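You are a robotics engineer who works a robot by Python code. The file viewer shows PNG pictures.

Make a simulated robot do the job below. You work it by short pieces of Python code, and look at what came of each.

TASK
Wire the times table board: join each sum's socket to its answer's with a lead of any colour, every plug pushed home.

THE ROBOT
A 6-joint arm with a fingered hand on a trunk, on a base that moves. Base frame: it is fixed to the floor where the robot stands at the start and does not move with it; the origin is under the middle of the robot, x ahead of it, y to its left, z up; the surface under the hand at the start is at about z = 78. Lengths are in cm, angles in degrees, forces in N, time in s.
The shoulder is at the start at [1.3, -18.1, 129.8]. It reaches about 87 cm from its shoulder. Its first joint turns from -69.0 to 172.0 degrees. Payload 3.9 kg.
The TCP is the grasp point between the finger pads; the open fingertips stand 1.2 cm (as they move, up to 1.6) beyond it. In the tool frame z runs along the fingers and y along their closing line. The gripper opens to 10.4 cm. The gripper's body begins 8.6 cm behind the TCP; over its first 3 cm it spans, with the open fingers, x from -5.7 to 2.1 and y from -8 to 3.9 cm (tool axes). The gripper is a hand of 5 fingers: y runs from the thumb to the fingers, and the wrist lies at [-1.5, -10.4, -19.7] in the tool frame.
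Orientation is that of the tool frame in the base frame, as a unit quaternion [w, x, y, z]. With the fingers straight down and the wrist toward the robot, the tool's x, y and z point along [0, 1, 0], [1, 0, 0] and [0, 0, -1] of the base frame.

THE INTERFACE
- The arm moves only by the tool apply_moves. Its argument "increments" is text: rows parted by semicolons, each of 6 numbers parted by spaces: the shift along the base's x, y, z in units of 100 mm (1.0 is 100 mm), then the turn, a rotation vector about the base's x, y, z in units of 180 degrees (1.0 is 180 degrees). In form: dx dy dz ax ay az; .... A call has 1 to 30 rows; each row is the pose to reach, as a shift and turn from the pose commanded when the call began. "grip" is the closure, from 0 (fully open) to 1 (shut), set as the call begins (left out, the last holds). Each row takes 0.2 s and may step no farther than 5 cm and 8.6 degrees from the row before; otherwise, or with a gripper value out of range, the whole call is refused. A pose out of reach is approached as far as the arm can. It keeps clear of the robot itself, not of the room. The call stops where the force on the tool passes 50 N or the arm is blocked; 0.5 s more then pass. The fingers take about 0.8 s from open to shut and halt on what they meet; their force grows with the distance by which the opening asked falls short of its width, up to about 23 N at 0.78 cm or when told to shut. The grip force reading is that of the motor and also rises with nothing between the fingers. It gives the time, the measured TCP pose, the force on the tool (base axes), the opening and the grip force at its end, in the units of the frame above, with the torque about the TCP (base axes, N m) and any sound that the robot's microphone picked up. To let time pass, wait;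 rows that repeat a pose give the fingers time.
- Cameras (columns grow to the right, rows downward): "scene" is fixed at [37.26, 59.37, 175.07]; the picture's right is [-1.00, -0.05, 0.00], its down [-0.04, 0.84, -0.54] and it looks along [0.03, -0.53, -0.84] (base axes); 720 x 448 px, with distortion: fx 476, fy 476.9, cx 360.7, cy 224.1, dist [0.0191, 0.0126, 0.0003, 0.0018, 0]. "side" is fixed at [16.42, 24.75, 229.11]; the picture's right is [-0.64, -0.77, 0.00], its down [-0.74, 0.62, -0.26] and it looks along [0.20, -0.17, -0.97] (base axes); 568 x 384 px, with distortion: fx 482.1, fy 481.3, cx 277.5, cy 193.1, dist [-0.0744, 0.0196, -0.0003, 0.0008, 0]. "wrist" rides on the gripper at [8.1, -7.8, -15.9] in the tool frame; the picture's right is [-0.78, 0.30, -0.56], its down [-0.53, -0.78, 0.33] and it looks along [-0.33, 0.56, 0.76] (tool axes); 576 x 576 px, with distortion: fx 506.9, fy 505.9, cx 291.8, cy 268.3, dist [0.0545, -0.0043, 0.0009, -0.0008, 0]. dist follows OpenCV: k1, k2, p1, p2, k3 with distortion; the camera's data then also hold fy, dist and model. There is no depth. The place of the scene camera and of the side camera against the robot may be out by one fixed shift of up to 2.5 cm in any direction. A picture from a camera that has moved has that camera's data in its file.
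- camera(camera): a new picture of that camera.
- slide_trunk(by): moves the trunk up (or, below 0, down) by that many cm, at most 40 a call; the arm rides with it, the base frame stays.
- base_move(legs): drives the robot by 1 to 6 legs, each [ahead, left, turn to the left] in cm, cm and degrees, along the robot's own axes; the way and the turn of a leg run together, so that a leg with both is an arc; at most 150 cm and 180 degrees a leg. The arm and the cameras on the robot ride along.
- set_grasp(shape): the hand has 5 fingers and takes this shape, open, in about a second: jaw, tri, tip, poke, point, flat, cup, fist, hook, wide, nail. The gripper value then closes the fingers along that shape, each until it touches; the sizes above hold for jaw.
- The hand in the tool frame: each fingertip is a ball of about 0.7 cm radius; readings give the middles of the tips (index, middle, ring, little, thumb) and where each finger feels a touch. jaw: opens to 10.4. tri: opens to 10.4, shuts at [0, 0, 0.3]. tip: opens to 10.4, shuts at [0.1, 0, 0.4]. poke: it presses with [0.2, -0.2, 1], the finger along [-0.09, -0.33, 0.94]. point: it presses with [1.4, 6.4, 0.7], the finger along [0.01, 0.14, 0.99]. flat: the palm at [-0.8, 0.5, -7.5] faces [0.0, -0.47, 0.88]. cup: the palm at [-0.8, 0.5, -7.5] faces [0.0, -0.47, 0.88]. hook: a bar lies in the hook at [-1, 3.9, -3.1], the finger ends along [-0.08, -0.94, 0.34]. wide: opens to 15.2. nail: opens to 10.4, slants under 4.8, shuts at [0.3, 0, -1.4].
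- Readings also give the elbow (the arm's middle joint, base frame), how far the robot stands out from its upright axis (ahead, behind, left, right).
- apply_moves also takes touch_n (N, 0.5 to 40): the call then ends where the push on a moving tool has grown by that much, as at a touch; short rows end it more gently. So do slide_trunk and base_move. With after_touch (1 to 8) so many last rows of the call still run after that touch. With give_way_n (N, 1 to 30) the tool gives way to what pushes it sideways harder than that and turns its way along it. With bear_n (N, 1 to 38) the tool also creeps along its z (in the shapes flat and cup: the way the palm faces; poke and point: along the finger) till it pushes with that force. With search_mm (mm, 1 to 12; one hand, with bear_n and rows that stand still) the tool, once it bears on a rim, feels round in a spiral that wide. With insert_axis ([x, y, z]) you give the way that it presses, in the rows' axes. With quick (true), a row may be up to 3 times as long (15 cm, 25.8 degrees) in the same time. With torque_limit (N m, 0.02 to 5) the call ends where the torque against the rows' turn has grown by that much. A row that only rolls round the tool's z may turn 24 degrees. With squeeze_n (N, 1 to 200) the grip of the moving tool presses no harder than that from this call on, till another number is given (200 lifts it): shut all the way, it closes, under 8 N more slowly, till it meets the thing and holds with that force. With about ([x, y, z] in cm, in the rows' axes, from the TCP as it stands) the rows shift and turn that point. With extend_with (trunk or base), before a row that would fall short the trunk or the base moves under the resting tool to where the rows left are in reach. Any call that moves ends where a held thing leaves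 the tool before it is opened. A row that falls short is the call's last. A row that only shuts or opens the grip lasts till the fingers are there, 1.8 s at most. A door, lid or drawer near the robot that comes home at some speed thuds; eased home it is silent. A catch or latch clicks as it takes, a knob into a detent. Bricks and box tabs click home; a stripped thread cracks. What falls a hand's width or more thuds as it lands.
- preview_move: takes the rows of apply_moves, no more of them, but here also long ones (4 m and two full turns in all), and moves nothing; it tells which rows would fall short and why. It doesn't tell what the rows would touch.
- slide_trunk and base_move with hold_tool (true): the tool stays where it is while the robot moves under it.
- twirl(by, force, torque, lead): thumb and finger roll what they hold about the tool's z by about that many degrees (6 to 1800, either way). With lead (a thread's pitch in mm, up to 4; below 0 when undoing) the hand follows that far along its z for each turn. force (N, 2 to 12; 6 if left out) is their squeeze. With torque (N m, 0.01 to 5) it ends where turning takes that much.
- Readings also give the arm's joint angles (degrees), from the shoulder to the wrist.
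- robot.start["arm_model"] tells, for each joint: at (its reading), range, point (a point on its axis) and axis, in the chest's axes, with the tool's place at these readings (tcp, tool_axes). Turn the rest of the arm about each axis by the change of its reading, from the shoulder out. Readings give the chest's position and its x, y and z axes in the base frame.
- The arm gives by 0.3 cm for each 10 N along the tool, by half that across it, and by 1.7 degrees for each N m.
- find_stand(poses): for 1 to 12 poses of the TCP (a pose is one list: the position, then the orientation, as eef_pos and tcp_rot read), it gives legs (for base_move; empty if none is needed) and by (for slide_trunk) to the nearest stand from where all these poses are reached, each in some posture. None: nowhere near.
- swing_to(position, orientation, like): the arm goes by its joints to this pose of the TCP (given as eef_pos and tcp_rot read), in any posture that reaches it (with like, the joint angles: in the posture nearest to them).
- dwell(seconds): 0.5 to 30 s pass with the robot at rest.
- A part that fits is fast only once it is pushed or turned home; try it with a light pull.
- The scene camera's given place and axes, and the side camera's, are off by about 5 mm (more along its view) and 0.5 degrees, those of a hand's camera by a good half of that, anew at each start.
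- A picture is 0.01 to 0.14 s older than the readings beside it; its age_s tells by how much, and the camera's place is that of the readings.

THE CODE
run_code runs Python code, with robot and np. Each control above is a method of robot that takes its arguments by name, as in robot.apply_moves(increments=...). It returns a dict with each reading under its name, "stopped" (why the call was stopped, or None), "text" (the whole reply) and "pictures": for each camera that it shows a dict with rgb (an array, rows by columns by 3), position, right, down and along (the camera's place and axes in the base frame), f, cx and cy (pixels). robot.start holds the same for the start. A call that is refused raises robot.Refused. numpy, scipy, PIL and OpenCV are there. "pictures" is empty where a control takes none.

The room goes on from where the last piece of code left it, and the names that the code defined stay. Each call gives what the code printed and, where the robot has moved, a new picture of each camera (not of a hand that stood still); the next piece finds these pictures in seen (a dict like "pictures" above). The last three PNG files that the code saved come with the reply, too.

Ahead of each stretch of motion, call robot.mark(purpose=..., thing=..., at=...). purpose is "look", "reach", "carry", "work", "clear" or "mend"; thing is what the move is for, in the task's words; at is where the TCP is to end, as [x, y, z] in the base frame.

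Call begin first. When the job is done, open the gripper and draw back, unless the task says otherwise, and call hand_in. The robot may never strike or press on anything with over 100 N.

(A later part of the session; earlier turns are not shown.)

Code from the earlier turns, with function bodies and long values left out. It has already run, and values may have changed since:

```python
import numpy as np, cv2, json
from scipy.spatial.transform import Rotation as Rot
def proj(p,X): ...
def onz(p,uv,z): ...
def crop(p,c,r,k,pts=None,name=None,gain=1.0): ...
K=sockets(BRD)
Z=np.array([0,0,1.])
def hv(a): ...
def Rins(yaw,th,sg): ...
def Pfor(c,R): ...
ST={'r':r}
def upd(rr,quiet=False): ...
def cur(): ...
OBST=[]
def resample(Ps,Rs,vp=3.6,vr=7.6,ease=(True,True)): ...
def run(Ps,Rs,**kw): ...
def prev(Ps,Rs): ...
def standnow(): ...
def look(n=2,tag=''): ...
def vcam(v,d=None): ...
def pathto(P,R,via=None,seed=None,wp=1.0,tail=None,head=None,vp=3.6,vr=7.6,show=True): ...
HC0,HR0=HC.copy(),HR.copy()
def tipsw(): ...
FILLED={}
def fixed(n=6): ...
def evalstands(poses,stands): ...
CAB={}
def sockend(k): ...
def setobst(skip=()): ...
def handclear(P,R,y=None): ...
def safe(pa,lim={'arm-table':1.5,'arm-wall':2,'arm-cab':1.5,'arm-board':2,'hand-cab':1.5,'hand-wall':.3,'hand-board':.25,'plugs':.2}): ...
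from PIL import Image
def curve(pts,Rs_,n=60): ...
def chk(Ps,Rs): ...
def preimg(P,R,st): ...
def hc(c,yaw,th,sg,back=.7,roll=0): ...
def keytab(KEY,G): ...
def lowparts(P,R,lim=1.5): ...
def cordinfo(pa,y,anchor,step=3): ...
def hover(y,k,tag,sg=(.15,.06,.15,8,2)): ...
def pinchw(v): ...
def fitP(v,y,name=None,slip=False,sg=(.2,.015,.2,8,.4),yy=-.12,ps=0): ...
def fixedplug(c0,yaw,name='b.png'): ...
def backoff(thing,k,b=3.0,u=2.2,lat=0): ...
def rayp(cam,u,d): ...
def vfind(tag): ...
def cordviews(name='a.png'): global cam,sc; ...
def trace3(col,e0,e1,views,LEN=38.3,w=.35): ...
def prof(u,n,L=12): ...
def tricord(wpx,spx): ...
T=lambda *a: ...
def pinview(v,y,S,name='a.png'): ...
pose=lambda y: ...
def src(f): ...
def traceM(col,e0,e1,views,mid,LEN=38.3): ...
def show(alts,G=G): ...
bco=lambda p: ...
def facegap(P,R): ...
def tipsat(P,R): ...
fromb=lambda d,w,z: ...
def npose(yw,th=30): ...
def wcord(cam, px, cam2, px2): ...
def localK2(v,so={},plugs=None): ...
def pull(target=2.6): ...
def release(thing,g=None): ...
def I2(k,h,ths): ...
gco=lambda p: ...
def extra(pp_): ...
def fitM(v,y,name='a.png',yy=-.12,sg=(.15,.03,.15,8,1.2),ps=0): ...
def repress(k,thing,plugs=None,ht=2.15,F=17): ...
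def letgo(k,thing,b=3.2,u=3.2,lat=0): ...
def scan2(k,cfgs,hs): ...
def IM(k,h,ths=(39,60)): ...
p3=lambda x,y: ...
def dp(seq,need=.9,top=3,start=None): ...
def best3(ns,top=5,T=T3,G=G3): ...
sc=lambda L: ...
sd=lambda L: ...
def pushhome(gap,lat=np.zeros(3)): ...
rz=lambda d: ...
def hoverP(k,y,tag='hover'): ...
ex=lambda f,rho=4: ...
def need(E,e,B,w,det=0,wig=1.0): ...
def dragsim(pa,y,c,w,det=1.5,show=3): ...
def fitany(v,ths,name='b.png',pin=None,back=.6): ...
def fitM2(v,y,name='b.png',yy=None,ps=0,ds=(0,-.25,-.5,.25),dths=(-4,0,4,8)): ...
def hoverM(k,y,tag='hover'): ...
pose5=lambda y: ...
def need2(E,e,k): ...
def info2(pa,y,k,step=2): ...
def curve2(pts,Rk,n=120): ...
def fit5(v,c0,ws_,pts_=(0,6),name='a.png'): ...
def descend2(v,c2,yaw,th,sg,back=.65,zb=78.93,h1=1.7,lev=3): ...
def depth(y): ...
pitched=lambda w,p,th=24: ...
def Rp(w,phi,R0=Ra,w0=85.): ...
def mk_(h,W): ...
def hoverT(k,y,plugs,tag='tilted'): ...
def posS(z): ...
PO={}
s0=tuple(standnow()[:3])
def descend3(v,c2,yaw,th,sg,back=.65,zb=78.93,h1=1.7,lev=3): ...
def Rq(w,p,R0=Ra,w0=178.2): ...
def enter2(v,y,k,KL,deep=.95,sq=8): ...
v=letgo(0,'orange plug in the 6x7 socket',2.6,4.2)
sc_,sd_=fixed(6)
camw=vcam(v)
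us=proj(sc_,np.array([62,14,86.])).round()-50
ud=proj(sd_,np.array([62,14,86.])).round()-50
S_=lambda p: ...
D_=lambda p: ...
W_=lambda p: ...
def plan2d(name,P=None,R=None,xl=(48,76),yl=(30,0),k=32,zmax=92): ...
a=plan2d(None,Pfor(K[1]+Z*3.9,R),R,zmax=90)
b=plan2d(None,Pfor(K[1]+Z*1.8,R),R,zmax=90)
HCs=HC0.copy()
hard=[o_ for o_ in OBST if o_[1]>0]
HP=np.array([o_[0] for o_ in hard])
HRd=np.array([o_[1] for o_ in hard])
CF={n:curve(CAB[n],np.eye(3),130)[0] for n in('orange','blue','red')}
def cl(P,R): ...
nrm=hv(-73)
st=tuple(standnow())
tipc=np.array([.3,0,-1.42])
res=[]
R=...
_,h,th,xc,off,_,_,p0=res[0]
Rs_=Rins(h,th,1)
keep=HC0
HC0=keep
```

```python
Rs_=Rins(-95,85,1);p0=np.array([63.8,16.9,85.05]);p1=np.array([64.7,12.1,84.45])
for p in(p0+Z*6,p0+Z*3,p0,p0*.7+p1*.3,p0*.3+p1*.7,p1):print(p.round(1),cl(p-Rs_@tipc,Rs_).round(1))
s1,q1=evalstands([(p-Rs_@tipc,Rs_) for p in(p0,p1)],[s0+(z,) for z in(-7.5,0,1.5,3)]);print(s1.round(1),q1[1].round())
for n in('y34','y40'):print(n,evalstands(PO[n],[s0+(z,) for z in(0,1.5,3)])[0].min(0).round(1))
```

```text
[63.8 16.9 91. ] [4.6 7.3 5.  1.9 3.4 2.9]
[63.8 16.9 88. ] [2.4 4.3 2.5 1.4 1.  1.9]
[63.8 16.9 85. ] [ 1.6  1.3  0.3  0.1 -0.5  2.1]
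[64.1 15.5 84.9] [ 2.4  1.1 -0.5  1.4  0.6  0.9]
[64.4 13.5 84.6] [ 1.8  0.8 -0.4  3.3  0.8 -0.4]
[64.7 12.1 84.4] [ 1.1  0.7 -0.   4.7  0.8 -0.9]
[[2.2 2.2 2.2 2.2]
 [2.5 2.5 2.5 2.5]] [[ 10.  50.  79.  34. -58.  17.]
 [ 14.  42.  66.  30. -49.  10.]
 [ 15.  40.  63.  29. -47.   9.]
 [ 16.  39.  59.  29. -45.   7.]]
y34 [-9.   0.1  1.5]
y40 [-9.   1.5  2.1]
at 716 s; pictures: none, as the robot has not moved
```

```python
Pa,Ra=cur();print([handclear(Pa+Z*u,Ra).round(1) for u in(2,4,6)])
robot.mark(purpose='reach',thing='orange cord lying over the 6x8 socket',at=(Pa+Z*10.4).round(1).tolist())
rr=upd(robot.slide_trunk(by=10.4));print(standnow())
P0=p0+Z*2.2-Rs_@tipc
pa=pathto(P0,Rs_,tail=Z*5,via=[(62.5,18.5,96)],vp=2.6,vr=7.6,seed=[16,39,59,29,-45,7]);ok=safe(pa)
cs=np.array([cl(p,R) for p,R in zip(*pa)]);print(cs.min(0).round(1))
if ok and cs.min()>.2:
    robot.mark(purpose='reach',thing='orange cord lying over the 6x8 socket',at=P0.round(1).tolist())
    rr=run(*pa,grip=.97,squeeze_n=5)
    print(tipsw()[[0,4]])
```

```text
[array([11.7, 12.5,  6.6,  4.2,  0.7]), array([13.7, 12.5,  8.6,  5.8,  2. ]), array([15.7, 12.5, 10.6,  7.7,  3.4])]
t 718.3 stop None P [62.19, 20.84, 97.43] F [0.4, 1.1, 0.3] T [0.01, 0.01, -0.01] w 2.46 0.0 q [  34.   16.   64.  -34. -111.  142.]
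    stops so far : 1
[-6.56 54.49 18.2   2.68]
q0 [  34.   16.   64.  -34. -110.  142.] q1 [  9.  43.  84.  25. -60.  21.]
arm-table 21.4, arm-wall 16.6, arm-cab 21.2, arm-board 19.8, hand-table 13.5, hand-wall 10.0, hand-cab 22.9, hand-board 8.5, self 4.8, plugs 3.1, joint 4.8, -j6 60.3, elbow 63.7, det 21.3
[[62.2, 20.8, 97.4], [62.5, 19.7, 96.8], [62.6, 18.8, 96.3], [62.8, 18.2, 95.6], [62.9, 17.7, 94.9], [63.2, 17.2, 94.0], [63.4, 16.8, 93.0], [63.6, 16.6, 92.0]]
22 rows; preview: every row is in reach
[2.1 3.5 1.9 1.2 0.4 1.9]
t 723.1 stop None P [63.73, 16.5, 86.0] F [-0.4, -0.5, 0.6] T [0.03, 0.03, 0.01] w 0.36 0.1 q [ 10.  38.  77.  21. -54.  19.]
    joints allow a turn about the tool's z of : [100.0, -60.0]
    stops so far : 1
[[64.66 16.92 87.2 ]
 [62.79 17.03 87.41]]
at 723 s; pictures: scene, wrist, side
```

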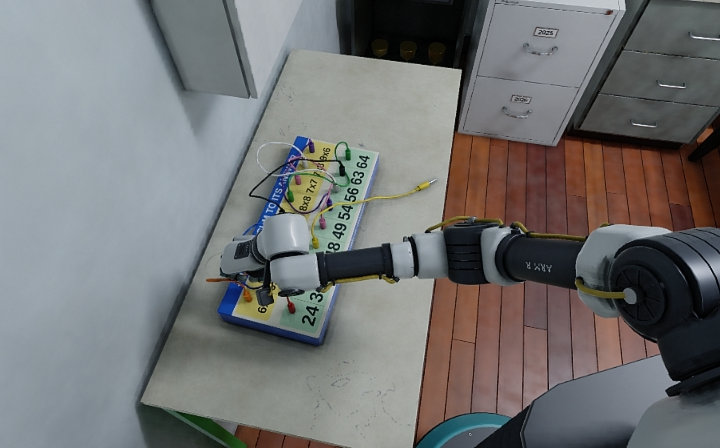

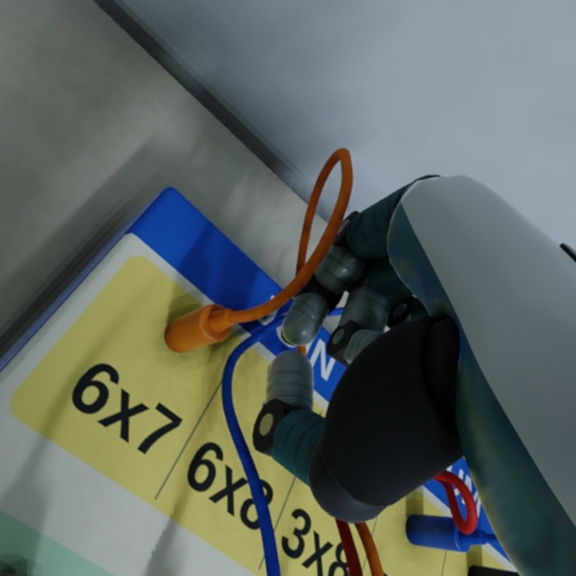

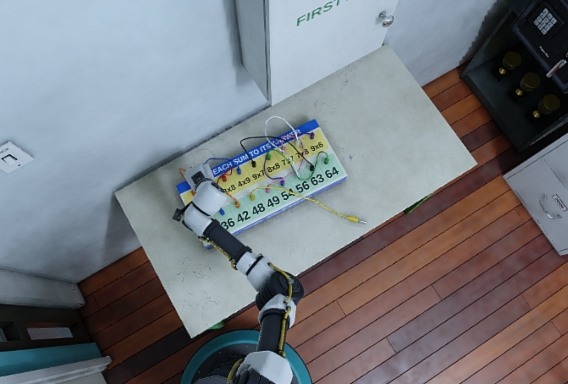

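```python
Pa,Ra=cur();tp=Pa+Ra@tipc
pts=[tp,p0+np.array([0,-.15,.2]),p0*.72+p1*.28-Z*.25,p0*.3+p1*.7-Z*.15,p1]
pa=resample(*curve(np.array(pts)-Rs_@tipc,Rs_),vp=.6,vr=3)
robot.mark(purpose='work',thing='orange cord: stroke it off the 6x8 socket',at=pa[0][-1].round(1).tolist())
rr=run(*pa,touch_n=5)
v=look(2,'stroke end');Image.fromarray(np.clip(v['rgb']*1.4,0,255).astype(np.uint8)).save('a.png')
Pa,Ra=cur();Pb=Pa-nrm*2.2+Z*9
robot.mark(purpose='clear',thing='orange cord',at=Pb.round(1).tolist())
rr=run(*resample(*curve([Pa,Pa-nrm*1.0+Z*1.2,Pa-nrm*2+Z*4.5,Pb],Ra),vp=1.8,ease=(True,False)))
v=look(3,'after stroke');Image.fromarray(cv2.resize(np.clip(v['rgb']*1.3,0,255).astype(np.uint8),None,fx=2,fy=2,interpolation=cv2.INTER_CUBIC)).save('c.png')
sc_,sd_=fixed(6)
ims=[crop(c_,proj(c_,np.array([62,14,86.])),50,9,gain=1.2)[0] for c_ in(sc_,sd_)];Image.fromarray(np.hstack(ims)).save('b.png')
```

```text
t 726.7 stop None P [64.81, 11.75, 83.12] F [-0.3, -0.2, -0.2] T [-0.01, 0.0, 0.02] w 0.36 0.0 q [ 14.  39.  62.  28. -46.   9.]
    joints allow a turn about the tool's z of : [80.0, -40.0]
    stops so far : 1
t 728.6 stop None P [63.94, 13.79, 92.07] F [-0.1, -0.7, -0.1] T [-0.01, 0.02, -0.04] w 0.36 0.0 q [  8.  48.  83.  30. -59.  20.]
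    joints allow a turn about the tool's z of : [110.0, -70.0]
    stops so far : 1
at 729 s; pictures: scene, wrist, side, a.png, c.png, b.png
```

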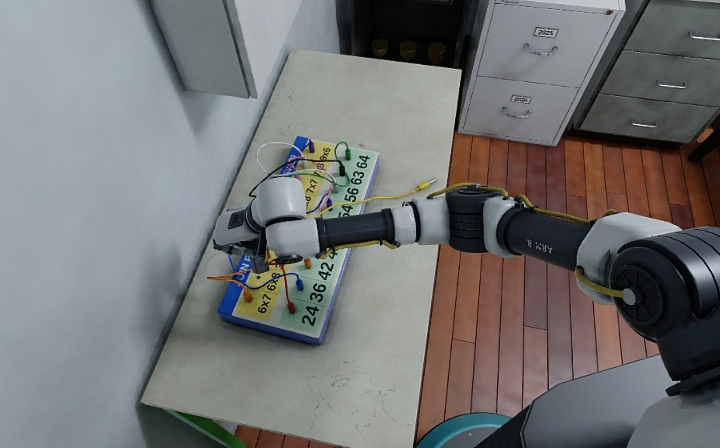

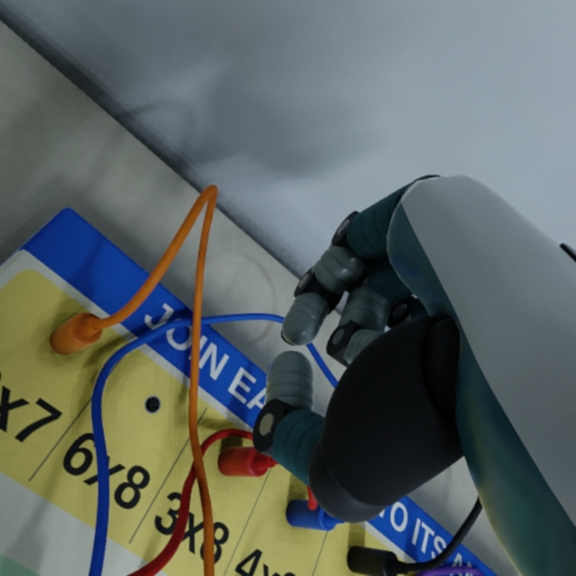

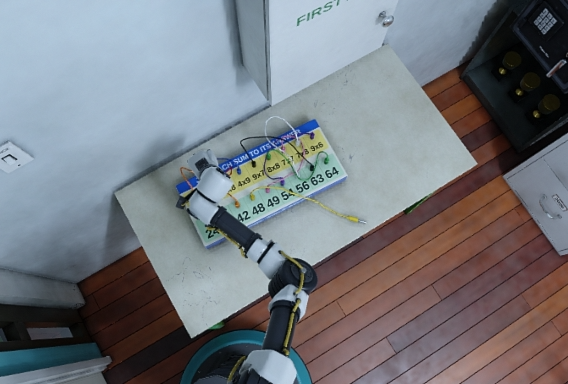

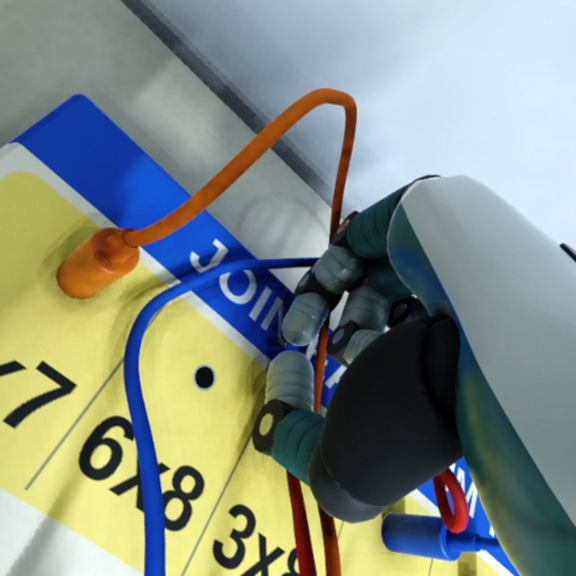

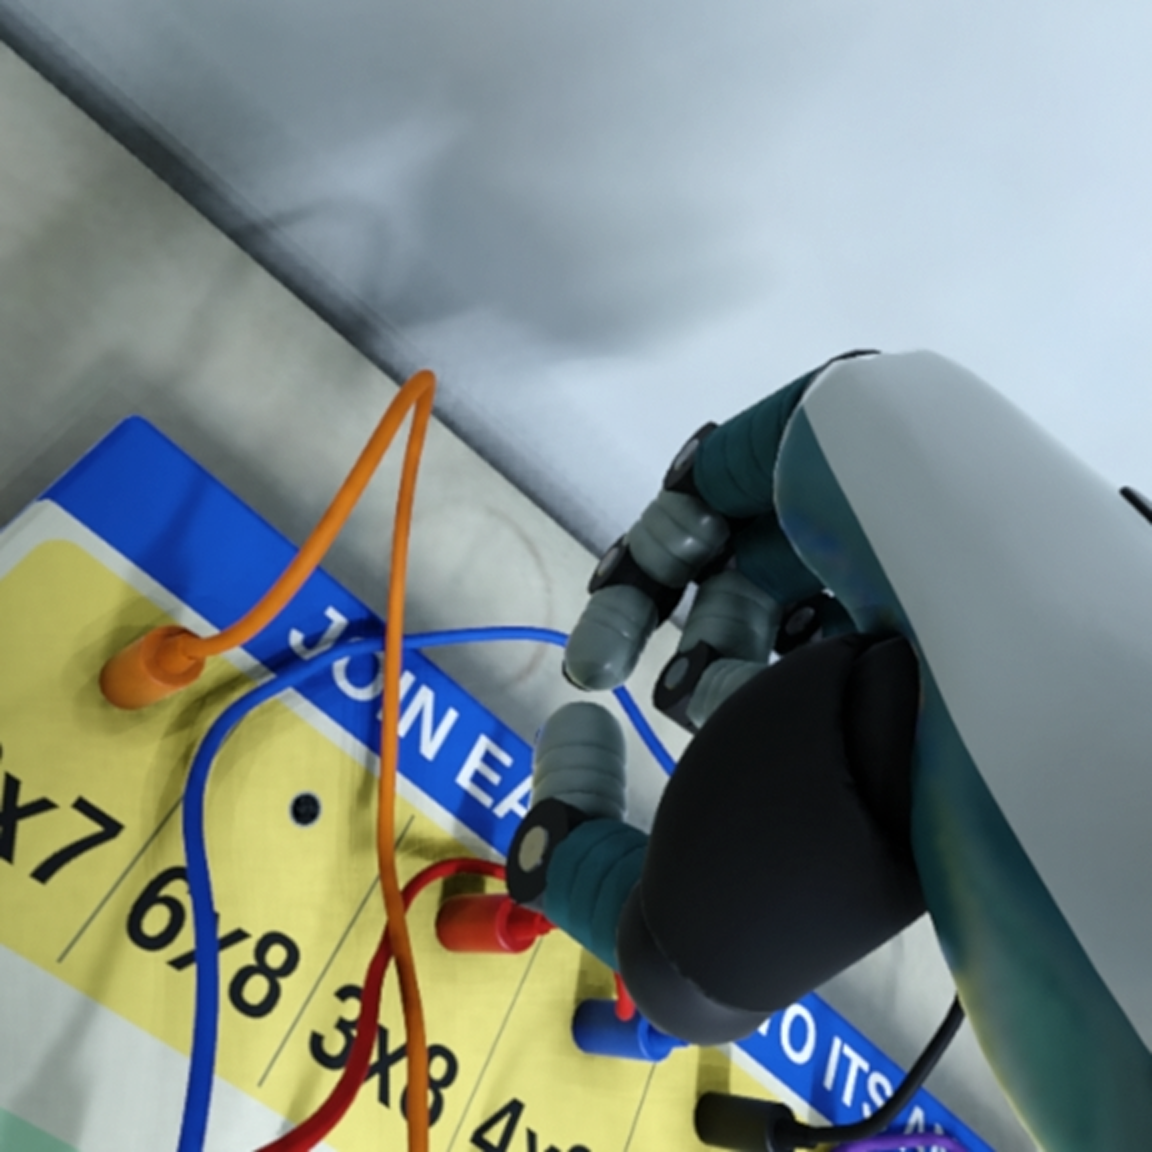

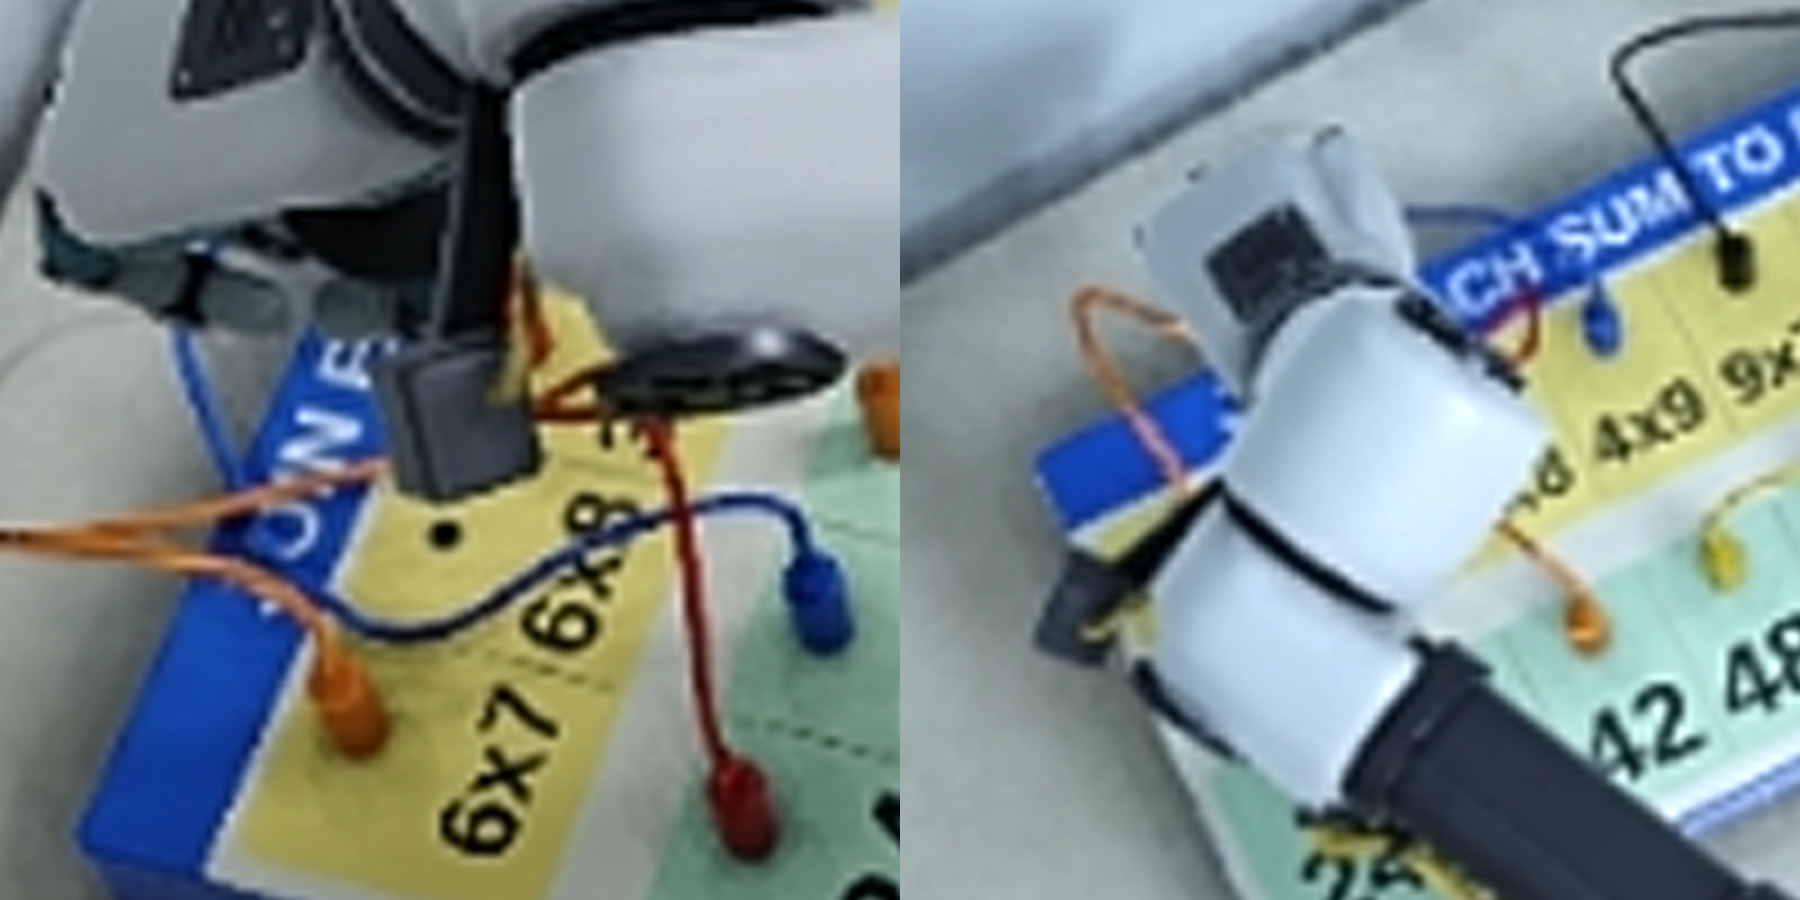

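```python
camw=vcam(v);old=CAB['orange'].copy()
traceM('orange',sockend(11),sockend(0),[(camw,W_([(418,1145),(414,1050),(402,950),(390,880),(386,800),(393,680),(400,560),(412,450),(428,385),(405,400),(370,460),(320,540),(270,605),(225,640)])),(sc_,S_([(875,335),(600,375),(545,392),(380,467),(300,492),(200,517),(60,535),(200,560),(280,598)])),(sd_,D_([(1565,575),(1505,522),(1180,332),(1110,302),(1085,293),(1085,340),(1130,415),(1175,485)]))],old[6:-5:6])
Cf=curve(CAB['orange'],np.eye(3),400)[0][:220];dd=np.linalg.norm((Cf-K[1])[:,:2],axis=1);i=dd.argmin();print('nearest %.2f'%dd[i],Cf[i].round(1));print(CAB['orange'][::3].round(1).tolist())
pz=onz(camw,W_([(386,800),(390,880),(393,680)]),85.6);print(pz.round(2),onz(camw,W_([(305,808)]),83.12),K[1])
```

```text
cost 9.912886415682594
nearest 0.46 [62.9 14.2 86.5]
[[52.3, 11.6, 85.8], [52.9, 11.4, 88.0], [54.7, 11.5, 88.9], [57.4, 12.4, 88.5], [60.0, 13.4, 87.6], [62.3, 14.1, 86.7], [64.8, 14.7, 85.9], [67.4, 15.3, 85.6], [69.7, 16.2, 86.2], [71.1, 17.3, 87.9], [71.0, 18.3, 90.2], [69.3, 19.0, 91.8], [66.5, 19.2, 91.6], [64.3, 19.3, 89.9], [63.8, 19.6, 87.5]]
[[62.89 13.68 85.6 ]
 [61.28 12.92 85.6 ]
 [65.6  14.57 85.6 ]] [[62.62 14.51 83.12]] [62.75 14.65 83.12]
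at 729 s; pictures: none, as the robot has not moved
```

```python
print(cur()[0],ST['r']['clock'],standnow())
CF={n:curve(CAB[n],np.eye(3),130)[0] for n in('orange','blue','red')}
setobst();st=tuple(standnow())
for h,th in((-95,50),(-95,60),(-95,70),(-85,60),(-105,60)):
    R=Rins(h,th,1);print(h,th)
    ps=[np.array(p) for p in((71.2,24,93),(71.2,23,87.6),(71.2,19,87.6),(71,14,87.6),(70,8.5,87.8))]
    s1,q1=evalstands([(p-R@tipc,R) for p in ps],[st])
    for p,s_,q_ in zip(ps,s1[:,0],q1[:,0]):print('  ',p,cl(p-R@tipc,R).round(1),'wall %.1f'%handclear(p-R@tipc,R)[1],'reach %.1f'%s_,q_.round())
R=Rins(-95,60,1);keep=HC0;HC0=HCs
Image.fromarray(np.hstack([plan2d(None,np.array(p)-R@tipc,R,zmax=92.5,xl=(50,78)) for p in((71.2,22.5,87.6),(70,8.5,87.8))])).save('a.png');HC0=keep
```

```text
[63.94 13.79 92.07] 728.6 [-6.56 54.49 18.2   2.73]
-95 50
   [71.2 24.  93. ] [ 8.7  9.3  9.7  4.4 11.3 12.8] wall 3.9 reach 2.2 [ 35.  16.  52. -34. -61.  14.]
   [71.2 23.  87.6] [ 4.9  3.9  6.2  2.6  7.5 11.6] wall 3.7 reach 2.4 [ 36.  16.  39. -39. -51.  22.]
   [71.2 19.  87.6] [ 3.4  3.9  2.6 -0.4  5.3  9.3] wall 3.1 reach 2.8 [ 36.  20.  37. -36. -47.  21.]
   [71.  14.  87.6] [ 4.6  3.9  1.9 -0.5  3.1  6.4] wall 2.5 reach 2.4 [ 36.  24.  33. -32. -43.  19.]
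   [70.   8.5 87.8] [4.5 4.1 4.7 2.9 1.1 4.5] wall 2.7 reach 1.9 [ 36.  29.  31. -27. -38.  16.]
-95 60
   [71.2 24.  93. ] [ 8.6  9.3  9.7  4.4 11.2 12.7] wall 3.8 reach 2.5 [ 33.  19.  58. -21. -62.  12.]
   [71.2 23.  87.6] [ 4.8  3.9  6.2  1.7  7.4 11.4] wall 3.7 reach 2.5 [ 34.  18.  46. -24. -52.  17.]
   [71.2 19.  87.6] [ 3.5  3.9  2.6 -0.2  5.2  9.2] wall 3.1 reach 3.0 [ 34.  22.  44. -20. -49.  15.]
   [71.  14.  87.6] [5.  3.9 2.  0.6 3.  6.4] wall 2.5 reach 2.7 [ 35.  27.  39. -15. -44.  12.]
   [70.   8.5 87.8] [4.5 4.1 5.2 4.7 1.1 4.5] wall 2.7 reach 2.1 [ 35.  32.  36.  -9. -40.   7.]
-95 70
   [71.2 24.  93. ] [ 8.6  9.3  9.7  4.4 11.1 12.5] wall 3.8 reach 2.9 [ 32.  22.  62.  -8. -63.  11.]
   [71.2 23.  87.6] [ 4.7  3.9  6.2  0.8  7.3 10.8] wall 3.7 reach 2.8 [ 33.  22.  51. -10. -52.  14.]
   [71.2 19.  87.6] [ 3.5  3.9  2.5 -0.5  5.2  9.1] wall 3.0 reach 3.4 [ 33.  25.  48.  -5. -50.  11.]
   [71.  14.  87.6] [5.4 3.9 2.  1.4 3.  6.4] wall 2.5 reach 2.7 [ 34.  30.  43.   1. -45.   6.]
   [70.   8.5 87.8] [4.6 4.1 5.7 6.3 1.  4.5] wall 2.6 reach 2.0 [ 35.  35.  37.   8. -41.  -0.]
-85 60
   [71.2 24.  93. ] [ 8.3  9.3  9.6  4.2 10.9 12.2] wall 4.2 reach 2.6 [ 30.  21.  64. -12. -59.   1.]
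   [71.2 23.  87.6] [ 4.4  3.9  6.1  1.8  7.  10.5] wall 4.0 reach 2.5 [ 30.  20.  52. -15. -48.   5.]
   [71.2 19.  87.6] [ 3.5  3.9  2.5 -0.1  5.   8.8] wall 3.4 reach 3.1 [ 30.  24.  50. -11. -46.   2.]
   [71.  14.  87.6] [5.4 3.9 2.1 0.7 3.  6.2] wall 2.8 reach 2.8 [ 31.  29.  46.  -5. -42.  -2.]
   [70.   8.5 87.8] [4.4 4.1 5.6 4.8 1.1 4.2] wall 3.0 reach 2.2 [ 31.  34.  42.   3. -38.  -7.]
-105 60
   [71.2 24.  93. ] [ 9.   9.3  9.7  4.5 11.6 13.2] wall 3.7 reach 2.6 [ 38.  17.  51. -28. -65.  22.]
   [71.2 23.  87.6] [ 5.2  3.9  6.3  1.5  7.9 12. ] wall 3.5 reach 2.8 [ 39.  17.  37. -32. -55.  29.]
   [71.2 19.  87.6] [ 3.6  3.9  2.7 -0.2  5.6  9.6] wall 2.9 reach 2.5 [ 40.  20.  34. -28. -51.  27.]
   [71.  14.  87.6] [4.8 3.9 1.8 0.1 3.1 6.7] wall 2.3 reach 1.9 [ 41.  25.  29. -25. -46.  24.]
   [70.   8.5 87.8] [4.6 4.1 4.9 4.5 1.1 4.8] wall 2.5 reach 1.4 [ 42.  29.  25. -20. -41.  21.]
at 729 s; pictures: a.png
```

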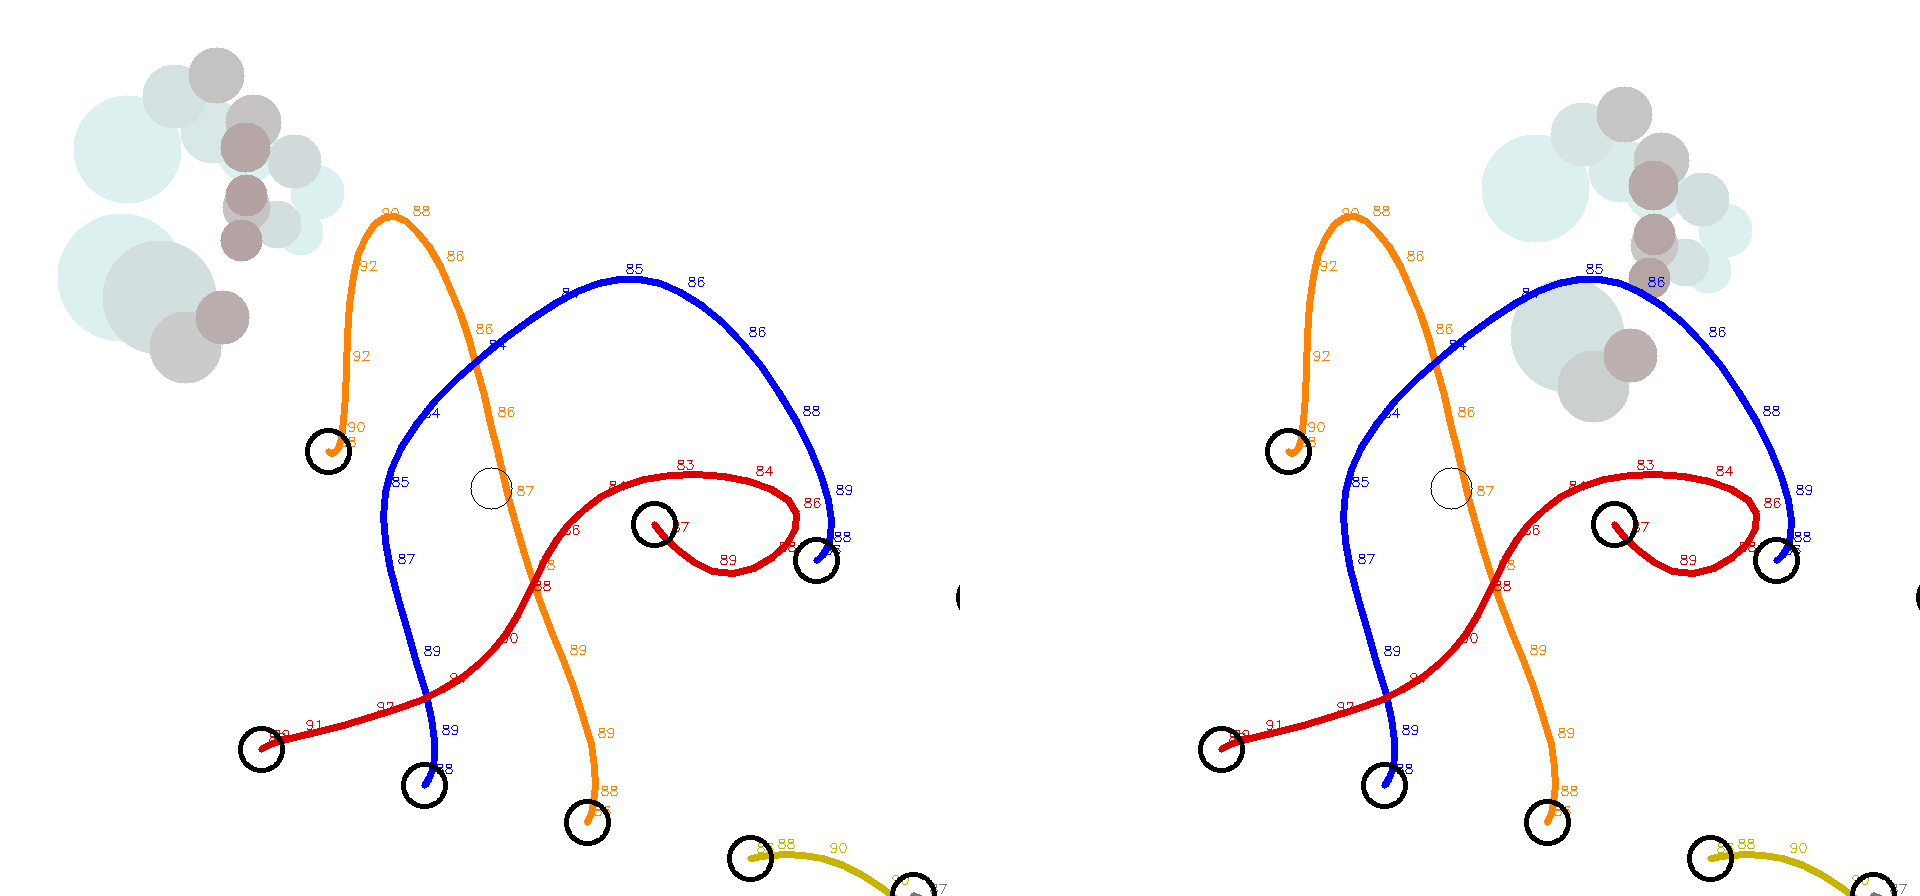

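```python
Rs2=Rins(-92,58,1);Pa,Ra=cur();tp=Pa+Ra@tipc
Rm=Rot.from_rotvec(Rot.from_matrix(Rs2@Ra.T).as_rotvec()*.6).as_matrix()@Ra
W=[(tp,Ra),(np.array([67.5,19.5,95.2]),Rm),(np.array([70.6,24,92.5]),Rs2),(np.array([70.9,23.2,88.2]),Rs2)]
pa=resample(*curve2([p-R@tipc for p,R in W],[R for _,R in W]),vp=2.2,vr=6,ease=(True,False));chk(*pa)
cs=np.array([cl(p,R) for p,R in zip(*pa)]);print(cs.min(0).round(1))
if 'every row' in prev(*pa) and cs.min()>.2:
    robot.mark(purpose='reach',thing='orange cord lying over the 6x8 socket',at=pa[0][-1].round(1).tolist())
    rr=run(*pa,grip=1.0,squeeze_n=3)
    Pa,Ra=cur();pts=[Pa+Ra@tipc,(70.9,20.5,87.7),(70.7,15,87.7),(69.7,10.3,88)]
    pb=resample(*curve(np.array(pts)-Rs2@tipc,Rs2),vp=.8,vr=3)
    robot.mark(purpose='work',thing='orange cord: push its loop off the 6x8 socket',at=pb[0][-1].round(1).tolist())
    rr=run(*pb,touch_n=3)
    v=look(2,'loop pushed');Image.fromarray(cv2.resize(np.clip(v['rgb']*1.3,0,255).astype(np.uint8),None,fx=1.6,fy=1.6,interpolation=cv2.INTER_CUBIC)).save('c.png')
    sc_,sd_=fixed(5)
    ims=[crop(c_,proj(c_,np.array([62,14,86.])),50,9,gain=1.2)[0] for c_ in(sc_,sd_)];Image.fromarray(np.hstack(ims)).save('b.png')
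```

```text
arm-table 17.6, arm-wall 14.0, arm-cab 19.4, arm-board 15.1, hand-table 9.5, hand-wall 4.1, hand-cab 20.8, hand-board 4.5, self 5.0, plugs 3.2, joint 41.0, -j6 52.4, elbow 49.8, det 20.4
hand [9.5  4.1  4.5  4.29 2.27] q end [ 32.  18.  50. -25. -52.  14.]
[4.9 4.5 6.3 2.2 6.4 4.8]
9 rows; preview: every row is in reach
t 731.0 stop None P [70.74, 22.17, 87.08] F [0.1, -1.1, -1.1] T [-0.02, 0.03, 0.04] w 0.04 3.1 q [ 31.  18.  51. -25. -53.  14.]
    joints allow a turn about the tool's z of : [50.0, -60.0]
    stops so far : 1
t 736.9 stop None P [69.87, 9.28, 86.95] F [-0.1, -0.6, -0.4] T [0.02, 0.0, -0.01] w 0.04 2.7 q [ 30.  30.  45. -10. -44.   7.]
    joints allow a turn about the tool's z of : [50.0, -40.0]
    stops so far : 1
at 737 s; pictures: scene, wrist, side, c.png, b.png
```

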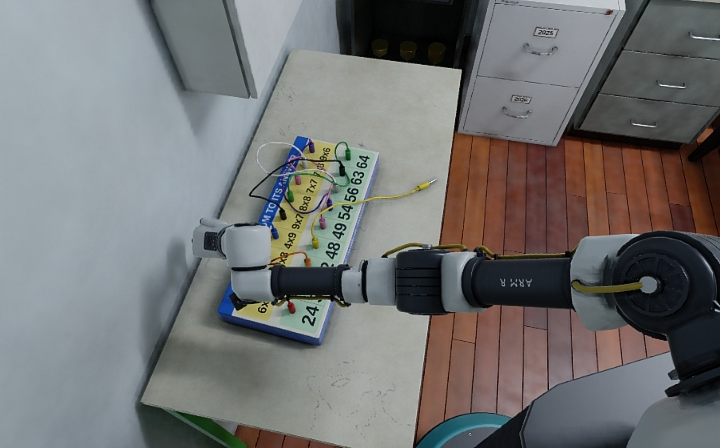

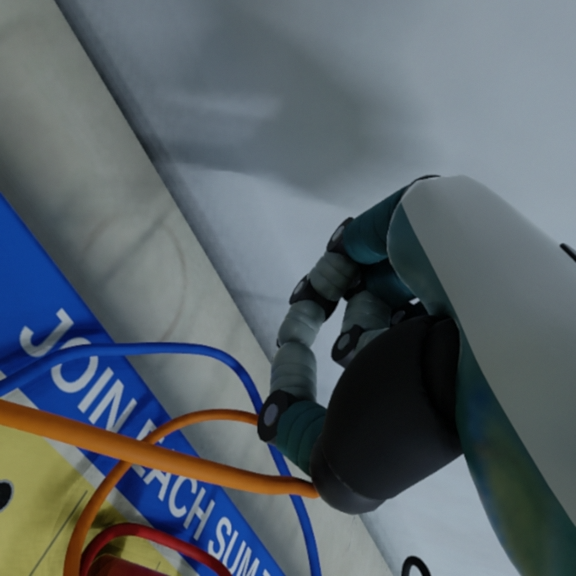

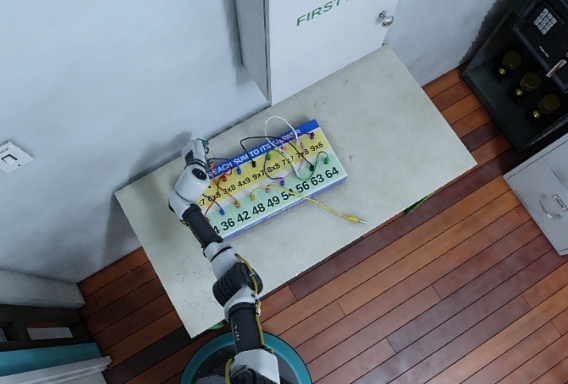

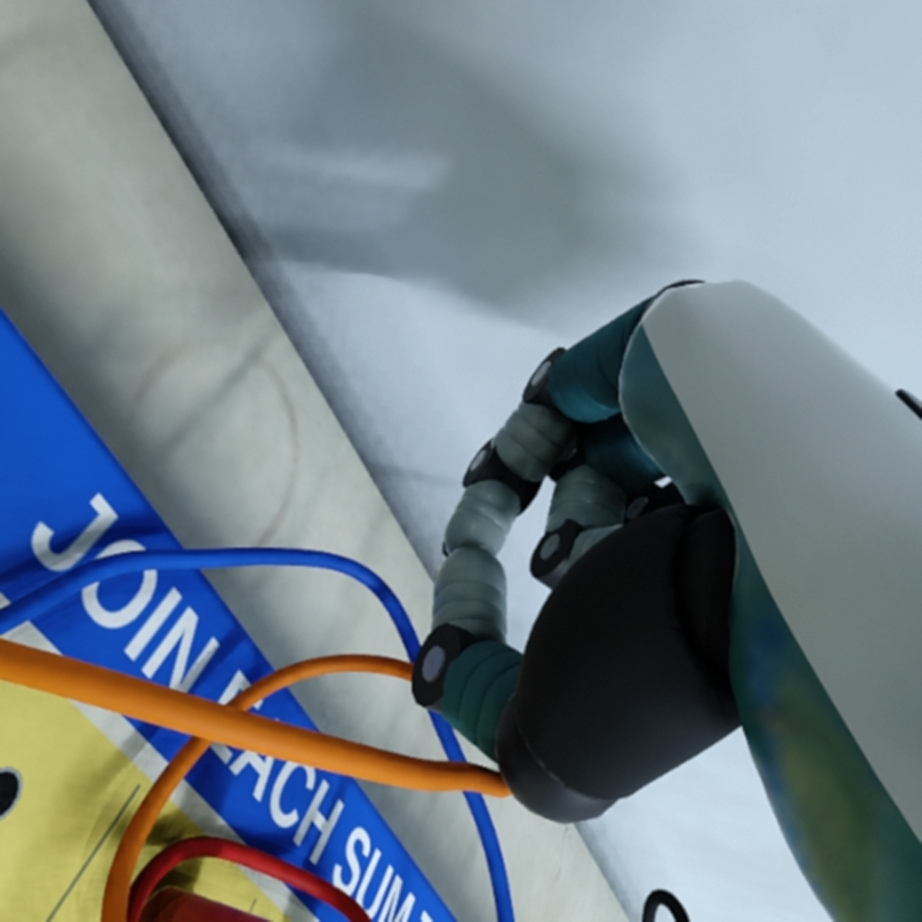

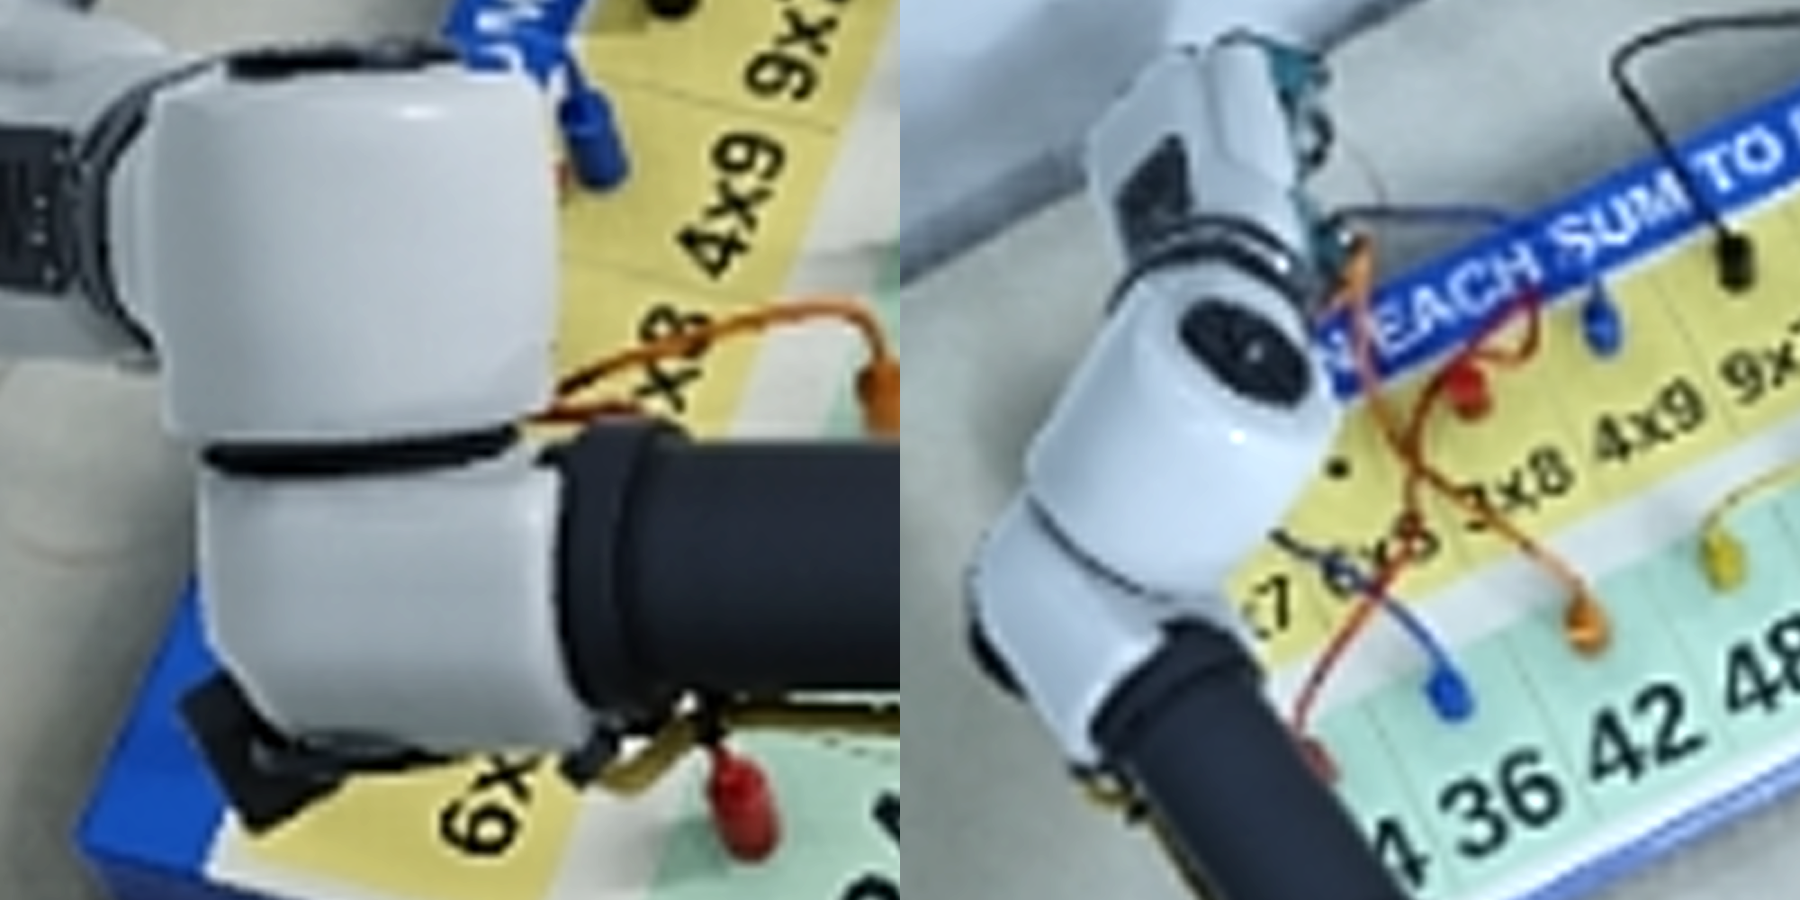

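```python
Pa,Ra=cur();Pb=Pa+np.array([.5,3.0,11])
pa=resample(*curve([Pa,Pa+np.array([1.1,1.2,2]),Pa+np.array([1.4,2.6,6]),Pb],Ra),vp=1.6,ease=(True,True));chk(*pa)
robot.mark(purpose='clear',thing='orange cord',at=Pb.round(1).tolist())
rr=run(*pa)
v=look(3,'after push');Image.fromarray(cv2.resize(np.clip(v['rgb']*1.3,0,255).astype(np.uint8),None,fx=2,fy=2,interpolation=cv2.INTER_CUBIC)).save('c.png')
sc_,sd_=fixed(6)
ims=[crop(c_,proj(c_,np.array([62,14,86.])),50,9,gain=1.2)[0] for c_ in(sc_,sd_)];Image.fromarray(np.hstack(ims)).save('b.png')
```

```text
arm-table 18.3, arm-wall 12.0, arm-cab 22.1, arm-board 13.3, hand-table 9.7, hand-wall 2.1, hand-cab 22.4, hand-board 4.7, self 8.6, plugs 3.0, joint 40.2, -j6 42.8, elbow 42.2, det 17.0
hand [9.68 2.12 4.72 4.23 2.09] q end [ 30.  33.  66.  -4. -65.   1.]
t 739.3 stop None P [70.27, 12.35, 98.1] F [-0.5, 0.2, -0.4] T [0.01, -0.03, 0.01] w 0.04 2.9 q [ 30.  33.  68.  -5. -66.   2.]
    joints allow a turn about the tool's z of : [80.0, -60.0]
    stops so far : 1
at 739 s; pictures: scene, wrist, side, c.png, b.png
```

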